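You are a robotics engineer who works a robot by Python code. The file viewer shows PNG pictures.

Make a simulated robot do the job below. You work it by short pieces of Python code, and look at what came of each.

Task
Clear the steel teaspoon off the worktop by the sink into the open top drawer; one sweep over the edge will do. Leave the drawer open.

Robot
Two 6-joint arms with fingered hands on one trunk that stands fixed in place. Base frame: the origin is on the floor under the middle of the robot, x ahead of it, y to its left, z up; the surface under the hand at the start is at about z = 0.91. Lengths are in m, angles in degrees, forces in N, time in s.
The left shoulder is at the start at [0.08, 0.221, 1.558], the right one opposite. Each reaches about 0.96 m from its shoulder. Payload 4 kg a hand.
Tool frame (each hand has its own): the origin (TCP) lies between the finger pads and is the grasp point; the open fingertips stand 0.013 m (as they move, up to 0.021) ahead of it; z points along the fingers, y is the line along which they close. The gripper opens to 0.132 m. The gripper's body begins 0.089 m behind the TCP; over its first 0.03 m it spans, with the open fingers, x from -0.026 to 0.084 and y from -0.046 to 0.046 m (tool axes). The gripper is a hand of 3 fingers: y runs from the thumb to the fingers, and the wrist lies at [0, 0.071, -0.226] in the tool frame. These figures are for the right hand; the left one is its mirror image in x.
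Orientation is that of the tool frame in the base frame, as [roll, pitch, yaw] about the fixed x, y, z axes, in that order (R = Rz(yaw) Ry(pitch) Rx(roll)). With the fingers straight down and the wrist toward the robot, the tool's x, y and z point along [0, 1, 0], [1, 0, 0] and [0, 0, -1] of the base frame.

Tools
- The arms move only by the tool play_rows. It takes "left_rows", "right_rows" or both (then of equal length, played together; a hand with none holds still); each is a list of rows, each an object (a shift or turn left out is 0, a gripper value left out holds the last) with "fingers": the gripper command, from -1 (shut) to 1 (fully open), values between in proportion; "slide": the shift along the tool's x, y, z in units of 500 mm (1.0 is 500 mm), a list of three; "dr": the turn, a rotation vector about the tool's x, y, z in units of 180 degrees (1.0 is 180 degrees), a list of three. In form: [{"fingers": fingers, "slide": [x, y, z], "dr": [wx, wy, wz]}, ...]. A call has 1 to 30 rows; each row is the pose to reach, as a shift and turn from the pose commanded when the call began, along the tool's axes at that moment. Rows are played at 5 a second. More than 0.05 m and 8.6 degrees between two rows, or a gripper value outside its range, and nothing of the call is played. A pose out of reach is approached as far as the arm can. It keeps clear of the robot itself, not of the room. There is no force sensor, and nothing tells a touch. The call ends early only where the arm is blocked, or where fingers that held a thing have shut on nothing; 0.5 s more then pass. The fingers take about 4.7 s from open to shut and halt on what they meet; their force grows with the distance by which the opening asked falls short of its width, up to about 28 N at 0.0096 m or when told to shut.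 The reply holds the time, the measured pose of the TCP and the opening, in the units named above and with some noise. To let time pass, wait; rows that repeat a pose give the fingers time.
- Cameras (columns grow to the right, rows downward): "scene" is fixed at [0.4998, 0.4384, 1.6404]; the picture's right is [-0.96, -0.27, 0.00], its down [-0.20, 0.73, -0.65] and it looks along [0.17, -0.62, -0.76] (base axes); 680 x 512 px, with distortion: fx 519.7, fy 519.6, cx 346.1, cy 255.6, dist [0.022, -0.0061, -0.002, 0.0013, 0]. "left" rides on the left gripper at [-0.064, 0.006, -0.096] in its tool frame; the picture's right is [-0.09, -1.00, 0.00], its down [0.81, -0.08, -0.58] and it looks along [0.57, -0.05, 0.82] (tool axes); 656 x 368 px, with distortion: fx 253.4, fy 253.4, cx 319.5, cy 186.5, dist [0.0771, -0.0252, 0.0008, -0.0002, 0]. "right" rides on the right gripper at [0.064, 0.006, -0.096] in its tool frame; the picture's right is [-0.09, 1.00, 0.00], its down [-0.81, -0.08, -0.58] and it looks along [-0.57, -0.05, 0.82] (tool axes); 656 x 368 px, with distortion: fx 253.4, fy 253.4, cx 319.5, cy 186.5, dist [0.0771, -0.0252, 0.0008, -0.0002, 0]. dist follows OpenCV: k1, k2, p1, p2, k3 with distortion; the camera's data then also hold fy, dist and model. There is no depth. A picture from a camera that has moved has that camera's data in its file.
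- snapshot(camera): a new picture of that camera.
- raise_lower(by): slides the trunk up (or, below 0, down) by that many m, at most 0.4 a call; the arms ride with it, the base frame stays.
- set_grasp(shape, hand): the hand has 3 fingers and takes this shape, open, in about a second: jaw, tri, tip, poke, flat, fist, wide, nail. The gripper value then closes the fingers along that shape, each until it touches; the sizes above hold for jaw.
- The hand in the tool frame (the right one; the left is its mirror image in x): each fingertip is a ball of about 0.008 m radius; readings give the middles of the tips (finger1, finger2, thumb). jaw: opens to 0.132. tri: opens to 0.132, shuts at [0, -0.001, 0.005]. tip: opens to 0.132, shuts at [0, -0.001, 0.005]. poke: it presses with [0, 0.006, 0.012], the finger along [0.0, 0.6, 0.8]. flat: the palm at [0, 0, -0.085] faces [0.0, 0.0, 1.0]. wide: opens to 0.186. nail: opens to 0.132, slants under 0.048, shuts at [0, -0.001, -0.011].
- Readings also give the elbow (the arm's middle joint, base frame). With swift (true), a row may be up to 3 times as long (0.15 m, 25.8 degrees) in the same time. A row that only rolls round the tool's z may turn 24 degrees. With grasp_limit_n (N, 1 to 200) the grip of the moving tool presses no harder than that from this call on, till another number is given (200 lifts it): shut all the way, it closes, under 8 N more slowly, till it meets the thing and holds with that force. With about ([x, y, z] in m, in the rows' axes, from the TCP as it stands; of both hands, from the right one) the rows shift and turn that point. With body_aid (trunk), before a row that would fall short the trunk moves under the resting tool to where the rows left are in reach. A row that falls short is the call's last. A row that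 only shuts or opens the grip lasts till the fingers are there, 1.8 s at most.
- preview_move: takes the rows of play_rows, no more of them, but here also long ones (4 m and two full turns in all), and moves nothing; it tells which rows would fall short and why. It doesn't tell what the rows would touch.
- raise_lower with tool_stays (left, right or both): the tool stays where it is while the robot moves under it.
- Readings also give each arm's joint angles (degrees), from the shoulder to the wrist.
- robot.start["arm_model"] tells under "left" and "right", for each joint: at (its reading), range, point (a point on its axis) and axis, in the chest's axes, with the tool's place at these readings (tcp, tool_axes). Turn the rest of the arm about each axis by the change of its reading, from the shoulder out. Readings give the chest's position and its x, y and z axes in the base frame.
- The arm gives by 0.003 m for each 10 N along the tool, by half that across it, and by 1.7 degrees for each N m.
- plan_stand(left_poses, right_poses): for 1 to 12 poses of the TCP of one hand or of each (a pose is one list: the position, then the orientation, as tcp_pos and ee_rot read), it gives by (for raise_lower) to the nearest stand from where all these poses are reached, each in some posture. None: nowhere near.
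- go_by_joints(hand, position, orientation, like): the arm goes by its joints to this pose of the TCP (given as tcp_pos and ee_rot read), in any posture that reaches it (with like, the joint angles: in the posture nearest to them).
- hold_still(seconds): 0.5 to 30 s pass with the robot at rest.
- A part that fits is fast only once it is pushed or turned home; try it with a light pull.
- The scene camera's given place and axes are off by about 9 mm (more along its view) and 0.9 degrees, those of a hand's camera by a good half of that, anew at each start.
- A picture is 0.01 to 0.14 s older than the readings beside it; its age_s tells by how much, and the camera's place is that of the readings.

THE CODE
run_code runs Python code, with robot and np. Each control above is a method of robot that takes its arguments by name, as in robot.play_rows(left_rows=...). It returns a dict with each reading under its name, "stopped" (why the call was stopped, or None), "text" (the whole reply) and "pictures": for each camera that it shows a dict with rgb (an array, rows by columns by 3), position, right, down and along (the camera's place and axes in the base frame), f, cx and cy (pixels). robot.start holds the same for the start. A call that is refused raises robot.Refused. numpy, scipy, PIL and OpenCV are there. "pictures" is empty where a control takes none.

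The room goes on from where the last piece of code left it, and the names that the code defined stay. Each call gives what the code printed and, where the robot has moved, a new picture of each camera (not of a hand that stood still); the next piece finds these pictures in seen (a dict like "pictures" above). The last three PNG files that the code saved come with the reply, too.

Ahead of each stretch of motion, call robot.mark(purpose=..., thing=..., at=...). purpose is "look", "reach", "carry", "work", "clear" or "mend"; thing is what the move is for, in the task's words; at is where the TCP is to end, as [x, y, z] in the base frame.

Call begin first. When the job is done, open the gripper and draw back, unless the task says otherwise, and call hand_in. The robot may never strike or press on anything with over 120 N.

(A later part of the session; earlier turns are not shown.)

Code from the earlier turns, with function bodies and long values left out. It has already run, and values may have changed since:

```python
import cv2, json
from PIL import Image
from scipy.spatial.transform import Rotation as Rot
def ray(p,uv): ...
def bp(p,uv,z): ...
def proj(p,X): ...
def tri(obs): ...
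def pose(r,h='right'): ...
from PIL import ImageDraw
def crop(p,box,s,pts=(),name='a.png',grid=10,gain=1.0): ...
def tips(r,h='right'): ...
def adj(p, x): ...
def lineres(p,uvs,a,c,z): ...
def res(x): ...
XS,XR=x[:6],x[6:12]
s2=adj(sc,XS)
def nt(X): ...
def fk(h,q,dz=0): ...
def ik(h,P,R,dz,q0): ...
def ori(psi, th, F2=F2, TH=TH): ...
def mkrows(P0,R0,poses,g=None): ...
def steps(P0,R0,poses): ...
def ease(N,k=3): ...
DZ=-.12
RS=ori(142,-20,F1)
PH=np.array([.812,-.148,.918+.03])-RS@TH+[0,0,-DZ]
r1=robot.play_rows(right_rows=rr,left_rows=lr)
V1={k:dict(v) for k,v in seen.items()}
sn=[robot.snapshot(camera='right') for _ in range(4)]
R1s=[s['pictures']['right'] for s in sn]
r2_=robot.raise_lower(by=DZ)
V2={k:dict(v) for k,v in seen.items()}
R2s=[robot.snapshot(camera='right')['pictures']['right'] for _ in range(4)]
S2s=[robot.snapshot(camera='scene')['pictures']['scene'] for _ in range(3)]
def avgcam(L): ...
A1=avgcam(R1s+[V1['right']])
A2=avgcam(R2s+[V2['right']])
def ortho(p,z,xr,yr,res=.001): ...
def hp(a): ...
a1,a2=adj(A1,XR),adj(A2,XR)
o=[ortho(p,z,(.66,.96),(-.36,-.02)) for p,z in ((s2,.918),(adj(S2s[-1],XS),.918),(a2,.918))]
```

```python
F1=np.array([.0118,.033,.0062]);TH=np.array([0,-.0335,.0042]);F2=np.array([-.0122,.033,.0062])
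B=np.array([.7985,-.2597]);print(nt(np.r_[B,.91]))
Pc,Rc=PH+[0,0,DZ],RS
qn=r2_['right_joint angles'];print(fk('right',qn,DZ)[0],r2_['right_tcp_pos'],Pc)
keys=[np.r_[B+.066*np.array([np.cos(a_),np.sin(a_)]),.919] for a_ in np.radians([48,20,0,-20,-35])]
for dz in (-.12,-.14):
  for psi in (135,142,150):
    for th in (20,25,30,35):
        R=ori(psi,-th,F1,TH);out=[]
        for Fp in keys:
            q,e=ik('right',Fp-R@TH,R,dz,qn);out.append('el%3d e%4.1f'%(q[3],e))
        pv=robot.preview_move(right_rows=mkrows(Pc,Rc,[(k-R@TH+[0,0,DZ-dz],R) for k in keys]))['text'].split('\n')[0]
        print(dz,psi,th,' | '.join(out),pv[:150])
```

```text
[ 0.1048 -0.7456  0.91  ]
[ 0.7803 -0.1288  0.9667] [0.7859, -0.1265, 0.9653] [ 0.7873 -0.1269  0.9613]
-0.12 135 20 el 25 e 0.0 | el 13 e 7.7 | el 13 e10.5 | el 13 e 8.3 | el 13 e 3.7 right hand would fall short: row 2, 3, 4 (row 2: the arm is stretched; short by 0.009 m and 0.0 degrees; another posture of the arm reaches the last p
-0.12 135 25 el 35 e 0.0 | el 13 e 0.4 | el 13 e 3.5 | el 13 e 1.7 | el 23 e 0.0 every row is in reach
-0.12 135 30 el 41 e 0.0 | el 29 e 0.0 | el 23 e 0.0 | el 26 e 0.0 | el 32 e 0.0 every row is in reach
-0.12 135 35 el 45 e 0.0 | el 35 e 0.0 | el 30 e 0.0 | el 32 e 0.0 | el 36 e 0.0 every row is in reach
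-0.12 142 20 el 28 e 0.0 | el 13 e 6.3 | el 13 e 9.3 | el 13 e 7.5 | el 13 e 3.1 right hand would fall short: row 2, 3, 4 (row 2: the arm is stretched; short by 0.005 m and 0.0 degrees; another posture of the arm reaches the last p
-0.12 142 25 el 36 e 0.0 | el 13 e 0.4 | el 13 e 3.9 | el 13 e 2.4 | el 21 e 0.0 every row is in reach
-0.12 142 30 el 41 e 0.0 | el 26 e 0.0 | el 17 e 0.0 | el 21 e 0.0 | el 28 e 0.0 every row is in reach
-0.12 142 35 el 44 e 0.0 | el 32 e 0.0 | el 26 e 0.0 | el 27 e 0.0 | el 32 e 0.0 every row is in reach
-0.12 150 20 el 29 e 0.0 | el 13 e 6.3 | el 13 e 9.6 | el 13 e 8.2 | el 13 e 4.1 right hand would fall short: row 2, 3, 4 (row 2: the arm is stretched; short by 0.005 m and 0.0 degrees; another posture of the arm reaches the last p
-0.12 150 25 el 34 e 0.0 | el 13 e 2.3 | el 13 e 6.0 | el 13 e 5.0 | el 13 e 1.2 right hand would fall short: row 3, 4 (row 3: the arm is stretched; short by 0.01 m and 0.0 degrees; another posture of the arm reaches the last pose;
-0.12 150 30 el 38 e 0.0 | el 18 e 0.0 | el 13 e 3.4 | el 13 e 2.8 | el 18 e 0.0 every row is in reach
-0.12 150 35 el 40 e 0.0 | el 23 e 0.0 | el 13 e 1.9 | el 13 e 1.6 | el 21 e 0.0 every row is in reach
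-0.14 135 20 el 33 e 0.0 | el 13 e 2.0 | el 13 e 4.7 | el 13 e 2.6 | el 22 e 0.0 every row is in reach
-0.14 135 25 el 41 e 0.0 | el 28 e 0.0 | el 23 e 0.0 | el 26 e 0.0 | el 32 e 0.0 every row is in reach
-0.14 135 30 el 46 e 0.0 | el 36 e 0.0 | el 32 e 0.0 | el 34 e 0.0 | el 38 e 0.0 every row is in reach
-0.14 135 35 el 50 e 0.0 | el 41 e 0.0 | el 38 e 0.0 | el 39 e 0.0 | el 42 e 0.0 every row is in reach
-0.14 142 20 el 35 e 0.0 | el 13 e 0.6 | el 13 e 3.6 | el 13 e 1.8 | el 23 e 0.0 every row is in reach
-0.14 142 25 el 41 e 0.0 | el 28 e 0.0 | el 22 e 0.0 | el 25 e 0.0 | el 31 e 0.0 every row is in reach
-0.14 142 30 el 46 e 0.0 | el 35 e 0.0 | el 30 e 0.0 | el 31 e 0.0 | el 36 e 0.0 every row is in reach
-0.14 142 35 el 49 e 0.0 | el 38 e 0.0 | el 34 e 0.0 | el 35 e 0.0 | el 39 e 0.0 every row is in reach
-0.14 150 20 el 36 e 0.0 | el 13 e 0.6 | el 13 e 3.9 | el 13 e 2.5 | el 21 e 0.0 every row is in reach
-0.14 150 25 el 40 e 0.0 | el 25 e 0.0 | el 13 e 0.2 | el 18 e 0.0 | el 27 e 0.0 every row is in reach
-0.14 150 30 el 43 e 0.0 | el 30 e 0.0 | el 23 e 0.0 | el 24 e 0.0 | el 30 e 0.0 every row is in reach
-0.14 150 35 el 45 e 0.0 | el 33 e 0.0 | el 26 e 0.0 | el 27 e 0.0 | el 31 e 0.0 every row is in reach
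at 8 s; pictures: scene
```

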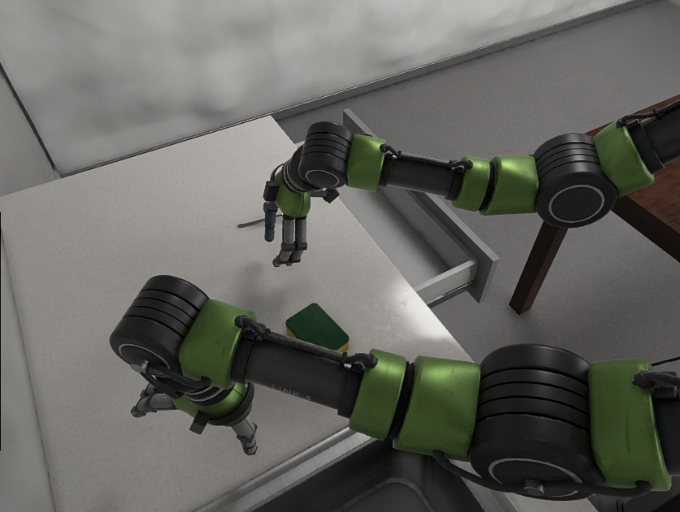

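```python
import math
from scipy.interpolate import CubicSpline
F1=np.array([.0118,.029,.0061]);TH=np.array([0,-.0295,.0042]);F2=np.array([-.0122,.029,.0061])
def thumb_path(rho=.062,a0=52,a1=-40,dirn=224,Ls=.145):
    pts=[B+rho*np.array([np.cos(v),np.sin(v)]) for v in np.radians(np.linspace(a0,a1,40))]
    d=np.array([np.cos(np.radians(dirn)),np.sin(np.radians(dirn))]);e=pts[-1]
    pts+=[e+d*s for s in np.linspace(0,Ls,50)[1:]]
    pts=np.array(pts);s=np.r_[0,np.cumsum(np.linalg.norm(np.diff(pts,axis=0),axis=1))]
    return s,pts
def sim(s,pts,psi,mu,com,off=(0,0),v=.07,mut=.35):
    m=.018;I=m*.04**2;ph=math.radians(30.5);x=B[0]+off[0]+com*math.cos(ph);y=B[1]+off[1]+com*math.sin(ph);vx=vy=w=0
    dt=4e-4;T=np.arange(0,s[-1]/v,dt);px=np.interp(T*v,s,pts[:,0]).tolist();py=np.interp(T*v,s,pts[:,1]).tolist()
    D=np.linalg.norm(F1-TH);ox,oy=D*math.cos(math.radians(psi)),D*math.sin(math.radians(psi));log=[]
    for i in range(1,len(T)):
        cx,sx=math.cos(ph),math.sin(ph);Fx=Fy=M=0;ux=(px[i]-px[i-1])/dt;uy=(py[i]-py[i-1])/dt
        for sp,fr in ((0,1-com/.088),(.088,com/.088)):
            rx,ry=(sp-com)*cx,(sp-com)*sx;a_,b_=vx-w*ry,vy+w*rx;k=mut*m*9.81*fr/max(math.hypot(a_,b_),.003)
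            Fx-=k*a_;Fy-=k*b_;M-=k*(rx*b_-ry*a_)
        for qx,qy in ((px[i],py[i]),(px[i]+ox,py[i]+oy)):
            u=(qx-x)*cx+(qy-y)*sx+com;vv=-(qx-x)*sx+(qy-y)*cx;cs=[]
            if .02<u<.116 and abs(vv)<.011: cs.append((.011-abs(vv),0,math.copysign(1,vv)))
            e=math.hypot(u/.030,vv/.0225)
            if e<1:
                gu,gv=u/.03**2,vv/.0225**2;g=math.hypot(gu,gv);cs.append(((1-e)*e/g,gu/g,gv/g))
            for pen,nu,nv in cs:
                nx,ny=-(nu*cx-nv*sx),-(nu*sx+nv*cx);rx,ry=qx+.008*nx-x,qy+.008*ny-y
                a_,b_=vx-w*ry-ux,vy+w*rx-uy;fn=max(0,1000*pen-4*(a_*nx+b_*ny));vt=-a_*ny+b_*nx;ft=-mu*fn*vt/max(abs(vt),.004)
                fx,fy=fn*nx-ft*ny,fn*ny+ft*nx;Fx+=fx;Fy+=fy;M+=rx*fy-ry*fx
        vx+=Fx/m*dt;vy+=Fy/m*dt;w+=M/I*dt;x+=vx*dt;y+=vy*dt;ph+=w*dt
    return np.r_[nt(np.array([x,y,0]))[:2].round(3),round(math.degrees(ph))]
s_,pts=thumb_path()
print(nt(np.r_[pts[-1],0]))
for psi in (132,142):
  for mu in (.3,.9):
    print(psi,mu,[sim(s_,pts,psi,mu,com,off).tolist() for com,off in ((.025,(0,0)),(.045,(0,0)),(.036,(.005,0)),(.036,(-.005,0)),(.036,(0,.005)),(.036,(0,-.005)))])
```

```text
[-0.0344 -0.8058  0.    ]
132 0.3 [[-0.05, -0.776, -37.0], [-0.047, -0.797, -37.0], [-0.047, -0.793, -38.0], [-0.049, -0.782, -37.0], [-0.049, -0.785, -37.0], [-0.048, -0.79, -37.0]]
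132 0.9 [[-0.05, -0.775, -37.0], [-0.046, -0.8, -37.0], [-0.047, -0.794, -38.0], [-0.049, -0.782, -37.0], [-0.049, -0.785, -37.0], [-0.048, -0.788, -37.0]]
142 0.3 [[-0.052, -0.787, -28.0], [-0.047, -0.804, -28.0], [-0.047, -0.801, -30.0], [-0.052, -0.789, -27.0], [-0.05, -0.794, -27.0], [-0.048, -0.798, -28.0]]
142 0.9 [[-0.055, -0.779, -27.0], [-0.047, -0.803, -27.0], [-0.049, -0.797, -28.0], [-0.053, -0.786, -27.0], [-0.051, -0.79, -27.0], [-0.051, -0.792, -27.0]]
at 8 s; pictures: none, as the robot has not moved
```

```python
CAMT=np.array([.064,.006,-.096])
Pm,Rm=pose(r2_);Pm=(Pm+V2['right']['position']-Rm@CAMT)/2
Rm=Rot.from_matrix([Rm,pose(r1)[1]]).mean().as_matrix()
RW=ori(133,-30,F1,TH)
PW=np.r_[pts[0],.9205]-RW@TH
rv=Rot.from_matrix(Rm.T@RW).as_rotvec()
dn=[(Pm+(PW-Pm)*np.array([s,s,s**1.4]),Rm@Rot.from_rotvec(rv*s).as_matrix()) for s in ease(7,2)]
print(steps(Pm,Rm,dn),[ (PW+RW@v).round(4) for v in (F1,F2,TH)])
rows=mkrows(Pm,Rm,dn,-.35)
pv=robot.preview_move(right_rows=mkrows(Pm,Rm,dn+[(np.r_[p,.919]-RW@TH,RW) for p in pts[::5]]))['text'];print(pv)
assert 'every row is in reach' in pv
robot.mark(purpose='reach',thing='steel teaspoon',at=PW.tolist())
r3=robot.play_rows(right_rows=rows)
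print(r3['text'],tips(r3))
```

```text
[[ 5.  10.  15.  16.  17.  11.   6. ]
 [ 0.9  1.8  2.7  2.7  2.7  1.8  0.9]] [array([ 0.7959, -0.1672,  0.9205]), array([ 0.8141, -0.1567,  0.9321]), array([ 0.8367, -0.2108,  0.9205])]
every row is in reach
right fingertips at the last pose, as now bent (base frame): [[0.706, -0.347, 0.917], [0.724, -0.336, 0.929], [0.751, -0.397, 0.916]]
t: 9.9
left_tcp_pos: [0.7633, 0.2215, 0.998]
left_ee_rot: [158.1, -0.2, 89.9]
left_grip_width: 0.1318
left_shape: jaw
left_fingertips: [[-0.0124, 0.0746, 0.0045], [0.0116, 0.0744, 0.0048], [-0.0001, -0.0746, 0.004]]
left_joint angles: [-0.1, 51.2, 0.0, 45.6, -0.2, -114.7, 0.1]
left_elbow: [0.3992, 0.2214, 1.2341]
right_tcp_pos: [0.8183, -0.1866, 0.9279]
right_ee_rot: [171.8, 28.8, -149.7]
right_grip_width: 0.0414
right_shape: jaw
right_fingertips: [[0.0116, 0.0295, 0.0059], [-0.0124, 0.0289, 0.0048], [0.0, -0.0282, 0.0024]]
right_joint angles: [-0.9, 42.1, 0.0, 45.8, -19.8, -49.9, -103.3]
right_elbow: [0.3589, -0.2124, 1.1853]
right joints allow a turn about the tool's z of: [30.0, -40.0]
trunk travel left (down, up): [-0.691, 0.149]
chest position: [0.0037, 0.0001, 1.4384]
chest axes: [[1.0, 0.0001, -0.0033], [-0.0001, 1.0, -0.0004], [0.0033, 0.0004, 1.0]] [[ 0.795  -0.1654  0.9209]
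 [ 0.8132 -0.1557  0.9333]
 [ 0.8349 -0.2088  0.9223]]
at 10 s; pictures: scene, right
```

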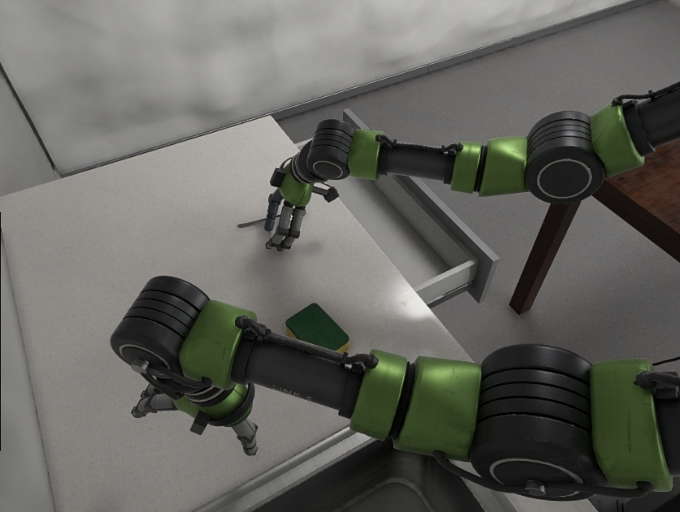

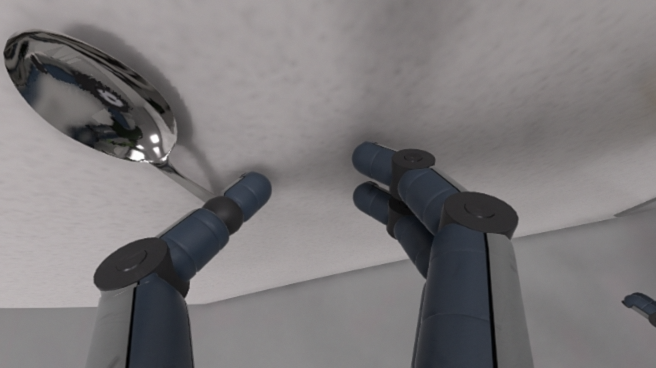

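```python
V3={k:dict(v) for k,v in seen.items()}
A3=avgcam([robot.snapshot(camera='right')['pictures']['right'] for _ in range(4)]);a3=adj(A3,XR)
P3,R3=pose(r3);print(P3,A3['position']-R3@CAMT,PW)
for z in (.918,.921,.924):
    print(z,[bp(a3,uv,z)[:2] for uv in [(9,40),(163,163),(88,97)]])
print('neck',tri([(s2,(282,213.7)),(a2,(1,56)),(a3,(165,166))]))
for xr,yr in [((.775,.81),(-.205,-.165)),((.77,.80),(-.16,-.13))]:
  for other in (a1,a2):
    sc_=[]
    for z in np.arange(.9,.92,.0005):
        u=hp(ortho(other,z,xr,yr));v=hp(ortho(a3,z,xr,yr));sc_.append((np.nan_to_num(np.corrcoef(u.ravel(),v.ravel())[0,1]),z))
    print(max(sc_))
im=Image.fromarray(np.clip(ortho(a3,.921,(.74,.92),(-.32,-.14),.0002),0,255).astype(np.uint8));d=ImageDraw.Draw(im)
for p in list(pts[::3])+[B]:
    u,v=(p[0]-.74)/.0002,(-.14-p[1])/.0002;d.ellipse([u-3,v-3,u+3,v+3],fill='red')
im.save('a.png')
T3=tips(r3);G=T3.copy();G[:,2]=.91
crop(A3,(140,100,440,260),4,np.r_[proj(a3,T3),proj(a3,G)],'b.png',grid=20)
```

```text
[ 0.8183 -0.1866  0.9279] [ 0.8201 -0.1867  0.9292] [ 0.8189 -0.1881  0.9278]
0.918 [array([ 0.7877, -0.2752]), array([ 0.83  , -0.2461]), array([ 0.8006, -0.2641])]
0.921 [array([ 0.7849, -0.2738]), array([ 0.8252, -0.2461]), array([ 0.7972, -0.2632])]
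0.924 [array([ 0.7821, -0.2724]), array([ 0.8205, -0.246 ]), array([ 0.7939, -0.2622])]
neck (array([ 0.8195, -0.2456,  0.9256]), [np.float64(0.0012882866095899035), np.float64(0.0014056050538356559), np.float64(0.0003781968228496944)])
(np.float64(-0.11465272225351171), np.float64(0.9))
(np.float64(0.2530434575966706), np.float64(0.9109999999999988))
(np.float64(0.08816281929904483), np.float64(0.9064999999999993))
(np.float64(0.24817248086719315), np.float64(0.9154999999999983))
at 10 s; pictures: a.png, b.png
```

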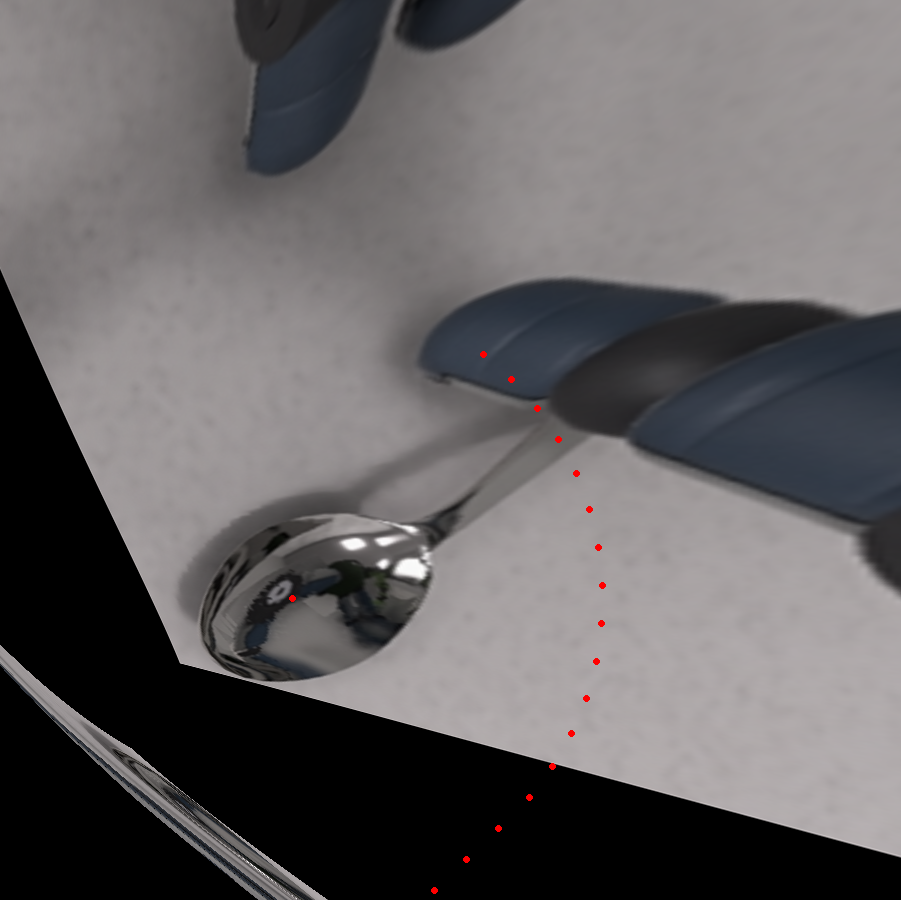

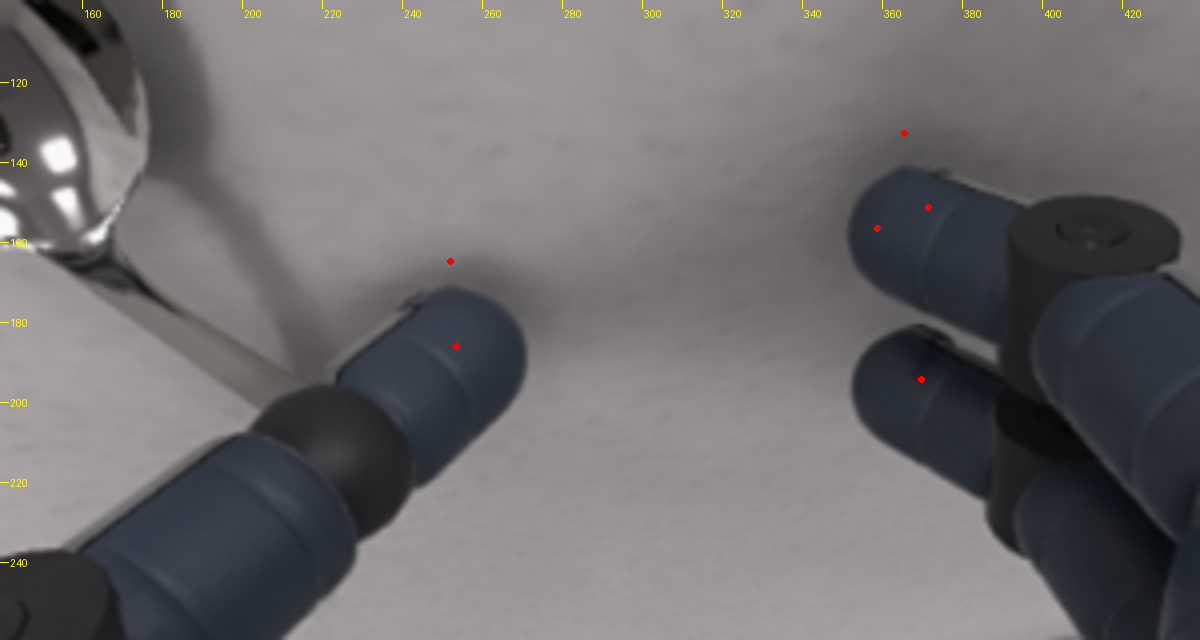

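```python
Pm=(P3+A3['position']-R3@CAMT)/2;Rm=R3
F1,F2,TH=[np.array(v) for v in r3['right_fingertips']]
RW2=ori(133,-32,F1,TH)
s_,pts=thumb_path(rho=.0625,a0=53,Ls=.14)
rv=Rot.from_matrix(Rm.T@RW2).as_rotvec();sw=[]
for i,s in enumerate(ease(21,2)):
    k=min(1,(i+1)/2);R=Rm@Rot.from_rotvec(rv*min(1,(i+1)/3)).as_matrix()
    T=np.array([np.interp(s*s_[-1],s_,pts[:,0]),np.interp(s*s_[-1],s_,pts[:,1]),(1-k)*(Pm+Rm@TH)[2]+k*.9192])
    sw.append((T-R@TH,R))
print(steps(Pm,Rm,sw)[0]);q=r3['right_joint angles'];o=[]
for P,R in sw:
    q,e=ik('right',P,R,DZ,q);o.append((int(q[3]),round(float(e),1)))
print(o)
rows=mkrows(Pm,Rm,sw)
pv=robot.preview_move(right_rows=rows)['text'];print(pv)
now=robot.snapshot(camera='right')['pictures']['right']['rgb'].astype(float)
df=np.corrcoef(now[20:200,:220].mean(2).ravel(),A3['rgb'][20:200,:220].mean(2).ravel())[0,1];print('same view',df)
assert 'every row is in reach' in pv and df>.97
robot.mark(purpose='work',thing='steel teaspoon',at=sw[-1][0].tolist())
r4=robot.play_rows(right_rows=rows)
print(r4['text'],tips(r4))
```

```text
[ 5.  9. 13. 13. 13. 13. 13. 13. 13. 13. 13. 13. 13. 13. 13. 13. 13. 13.
 13.  8.  4.]
[(40, 0.0), (37, 0.0), (31, 0.0), (26, 0.0), (21, 0.0), (19, 0.0), (21, 0.0), (26, 0.0), (32, 0.0), (37, 0.0), (42, 0.0), (46, 0.0), (49, 0.0), (52, 0.0), (55, 0.0), (57, 0.0), (59, 0.0), (62, 0.0), (63, 0.0), (65, 0.0), (65, 0.0)]
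every row is in reach
right fingertips at the last pose, as now bent (base frame): [[0.704, -0.355, 0.916], [0.722, -0.345, 0.928], [0.745, -0.397, 0.915]]
same view 0.9998735587271361
t: 14.6
left_tcp_pos: [0.7637, 0.2213, 0.998]
left_ee_rot: [158.1, -0.3, 89.9]
left_grip_width: 0.1318
left_shape: jaw
left_fingertips: [[-0.0124, 0.0746, 0.0045], [0.0116, 0.0744, 0.0048], [-0.0001, -0.0746, 0.004]]
left_joint angles: [-0.1, 51.2, 0.0, 45.5, -0.2, -114.6, 0.1]
left_elbow: [0.3992, 0.2214, 1.2341]
right_tcp_pos: [0.7278, -0.3752, 0.9219]
right_ee_rot: [169.5, 30.5, -150.4]
right_grip_width: 0.0418
right_shape: jaw
right_fingertips: [[0.0116, 0.0295, 0.0059], [-0.0124, 0.0289, 0.0048], [-0.0009, -0.0312, 0.0051]]
right_joint angles: [19.7, 28.9, 0.0, 67.2, 1.0, -54.5, -131.3]
right_elbow: [0.2793, -0.2945, 1.1264]
right joints allow a turn about the tool's z of: [90.0, -20.0]
trunk travel left (down, up): [-0.691, 0.149]
chest position: [0.0043, -0.0008, 1.438]
chest axes: [[1.0, 0.0, -0.0035], [0.0, 1.0, 0.0004], [0.0035, -0.0004, 1.0]] [[ 0.7044 -0.3539  0.9156]
 [ 0.7224 -0.3446  0.9287]
 [ 0.7479 -0.398   0.9131]]
at 15 s; pictures: scene, right
```

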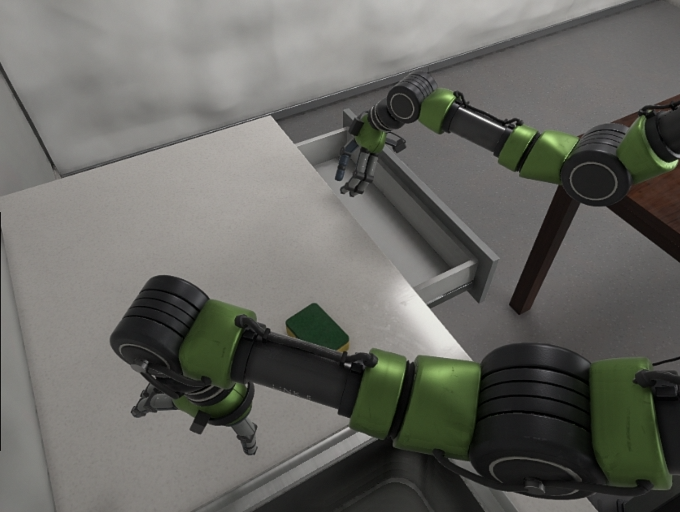

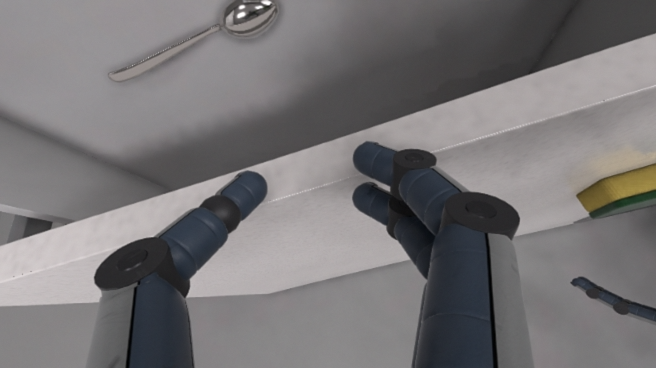

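```python
a4=adj(seen['right'],XR)
for z in (.74,.76,.78):
    u,v=bp(a4,(109,77),z),bp(a4,(279,8),z);print(z,nt(u),nt(v),np.linalg.norm(u-v))
Pm,Rm=pose(r4)
PE=Pm+np.array([-.06,-.02,.11])
up=[(Pm+(PE-Pm)*s,Rm) for s in ease(10,2)]
rows=mkrows(Pm,Rm,up)
for r_ in rows[1:]: r_['fingers']=1.0
pv=robot.preview_move(right_rows=rows)['text'];print(pv)
assert 'every row is in reach' in pv
robot.mark(purpose='clear',thing='steel teaspoon',at=PE.tolist())
r5=robot.play_rows(right_rows=rows)
print(r5['text'])
```

```text
0.74 [ 0.0045 -0.9487  0.74  ] [ 0.0024 -0.7766  0.74  ] 0.17214791154965994
0.76 [-0.0074 -0.9323  0.76  ] [-0.0094 -0.7749  0.76  ] 0.15743679765934945
0.78 [-0.0194 -0.9159  0.78  ] [-0.0212 -0.7732  0.78  ] 0.14272568376903905
every row is in reach
right fingertips at the last pose, as now bent (base frame): [[0.644, -0.375, 1.026], [0.662, -0.365, 1.038], [0.687, -0.419, 1.023]]
t: 17.5
left_tcp_pos: [0.7637, 0.2202, 0.9978]
left_ee_rot: [158.1, -0.3, 89.9]
left_grip_width: 0.1318
left_shape: jaw
left_fingertips: [[-0.0124, 0.0746, 0.0045], [0.0116, 0.0744, 0.0048], [-0.0001, -0.0746, 0.004]]
left_joint angles: [-0.1, 51.3, 0.0, 45.3, -0.2, -114.5, 0.1]
left_elbow: [0.396, 0.2238, 1.2347]
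right_tcp_pos: [0.6684, -0.3973, 1.0312]
right_ee_rot: [169.5, 30.5, -150.4]
right_grip_width: 0.1313
right_shape: jaw
right_fingertips: [[0.012, 0.0741, 0.0055], [-0.0124, 0.0742, 0.0052], [0.0, -0.0749, 0.0037]]
right_joint angles: [24.2, 24.4, 0.0, 93.1, 4.0, -76.0, -135.1]
right_elbow: [0.2541, -0.2992, 1.1122]
right joints allow a turn about the tool's z of: [70.0, -30.0]
trunk travel left (down, up): [-0.691, 0.149]
chest position: [0.0044, -0.001, 1.438]
chest axes: [[1.0, 0.0, -0.0035], [0.0, 1.0, 0.0006], [0.0035, -0.0006, 1.0]]
at 18 s; pictures: scene, right
```

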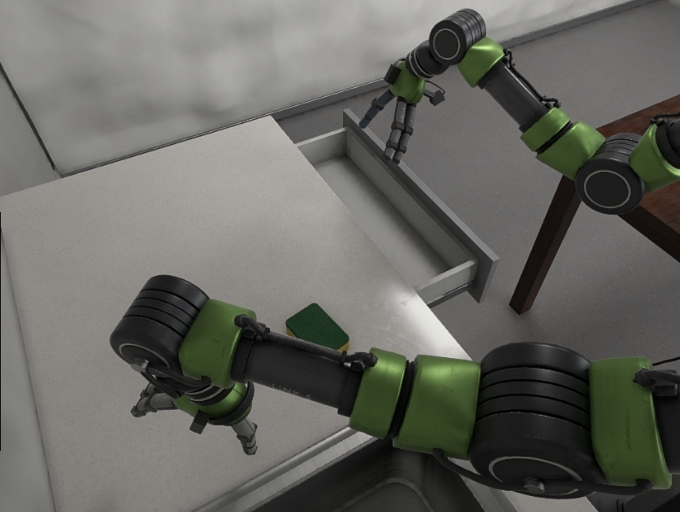

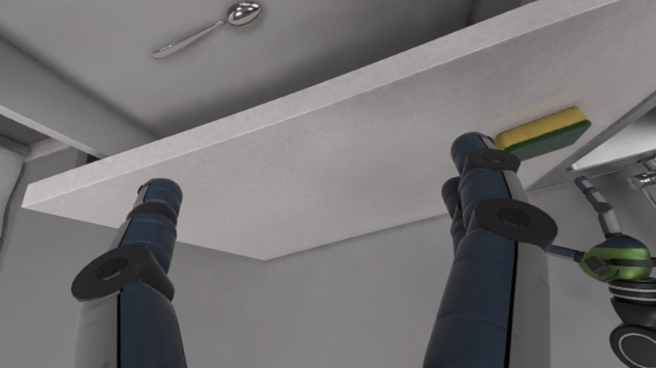

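Request:
hand_in()

```text
Handed in.
```

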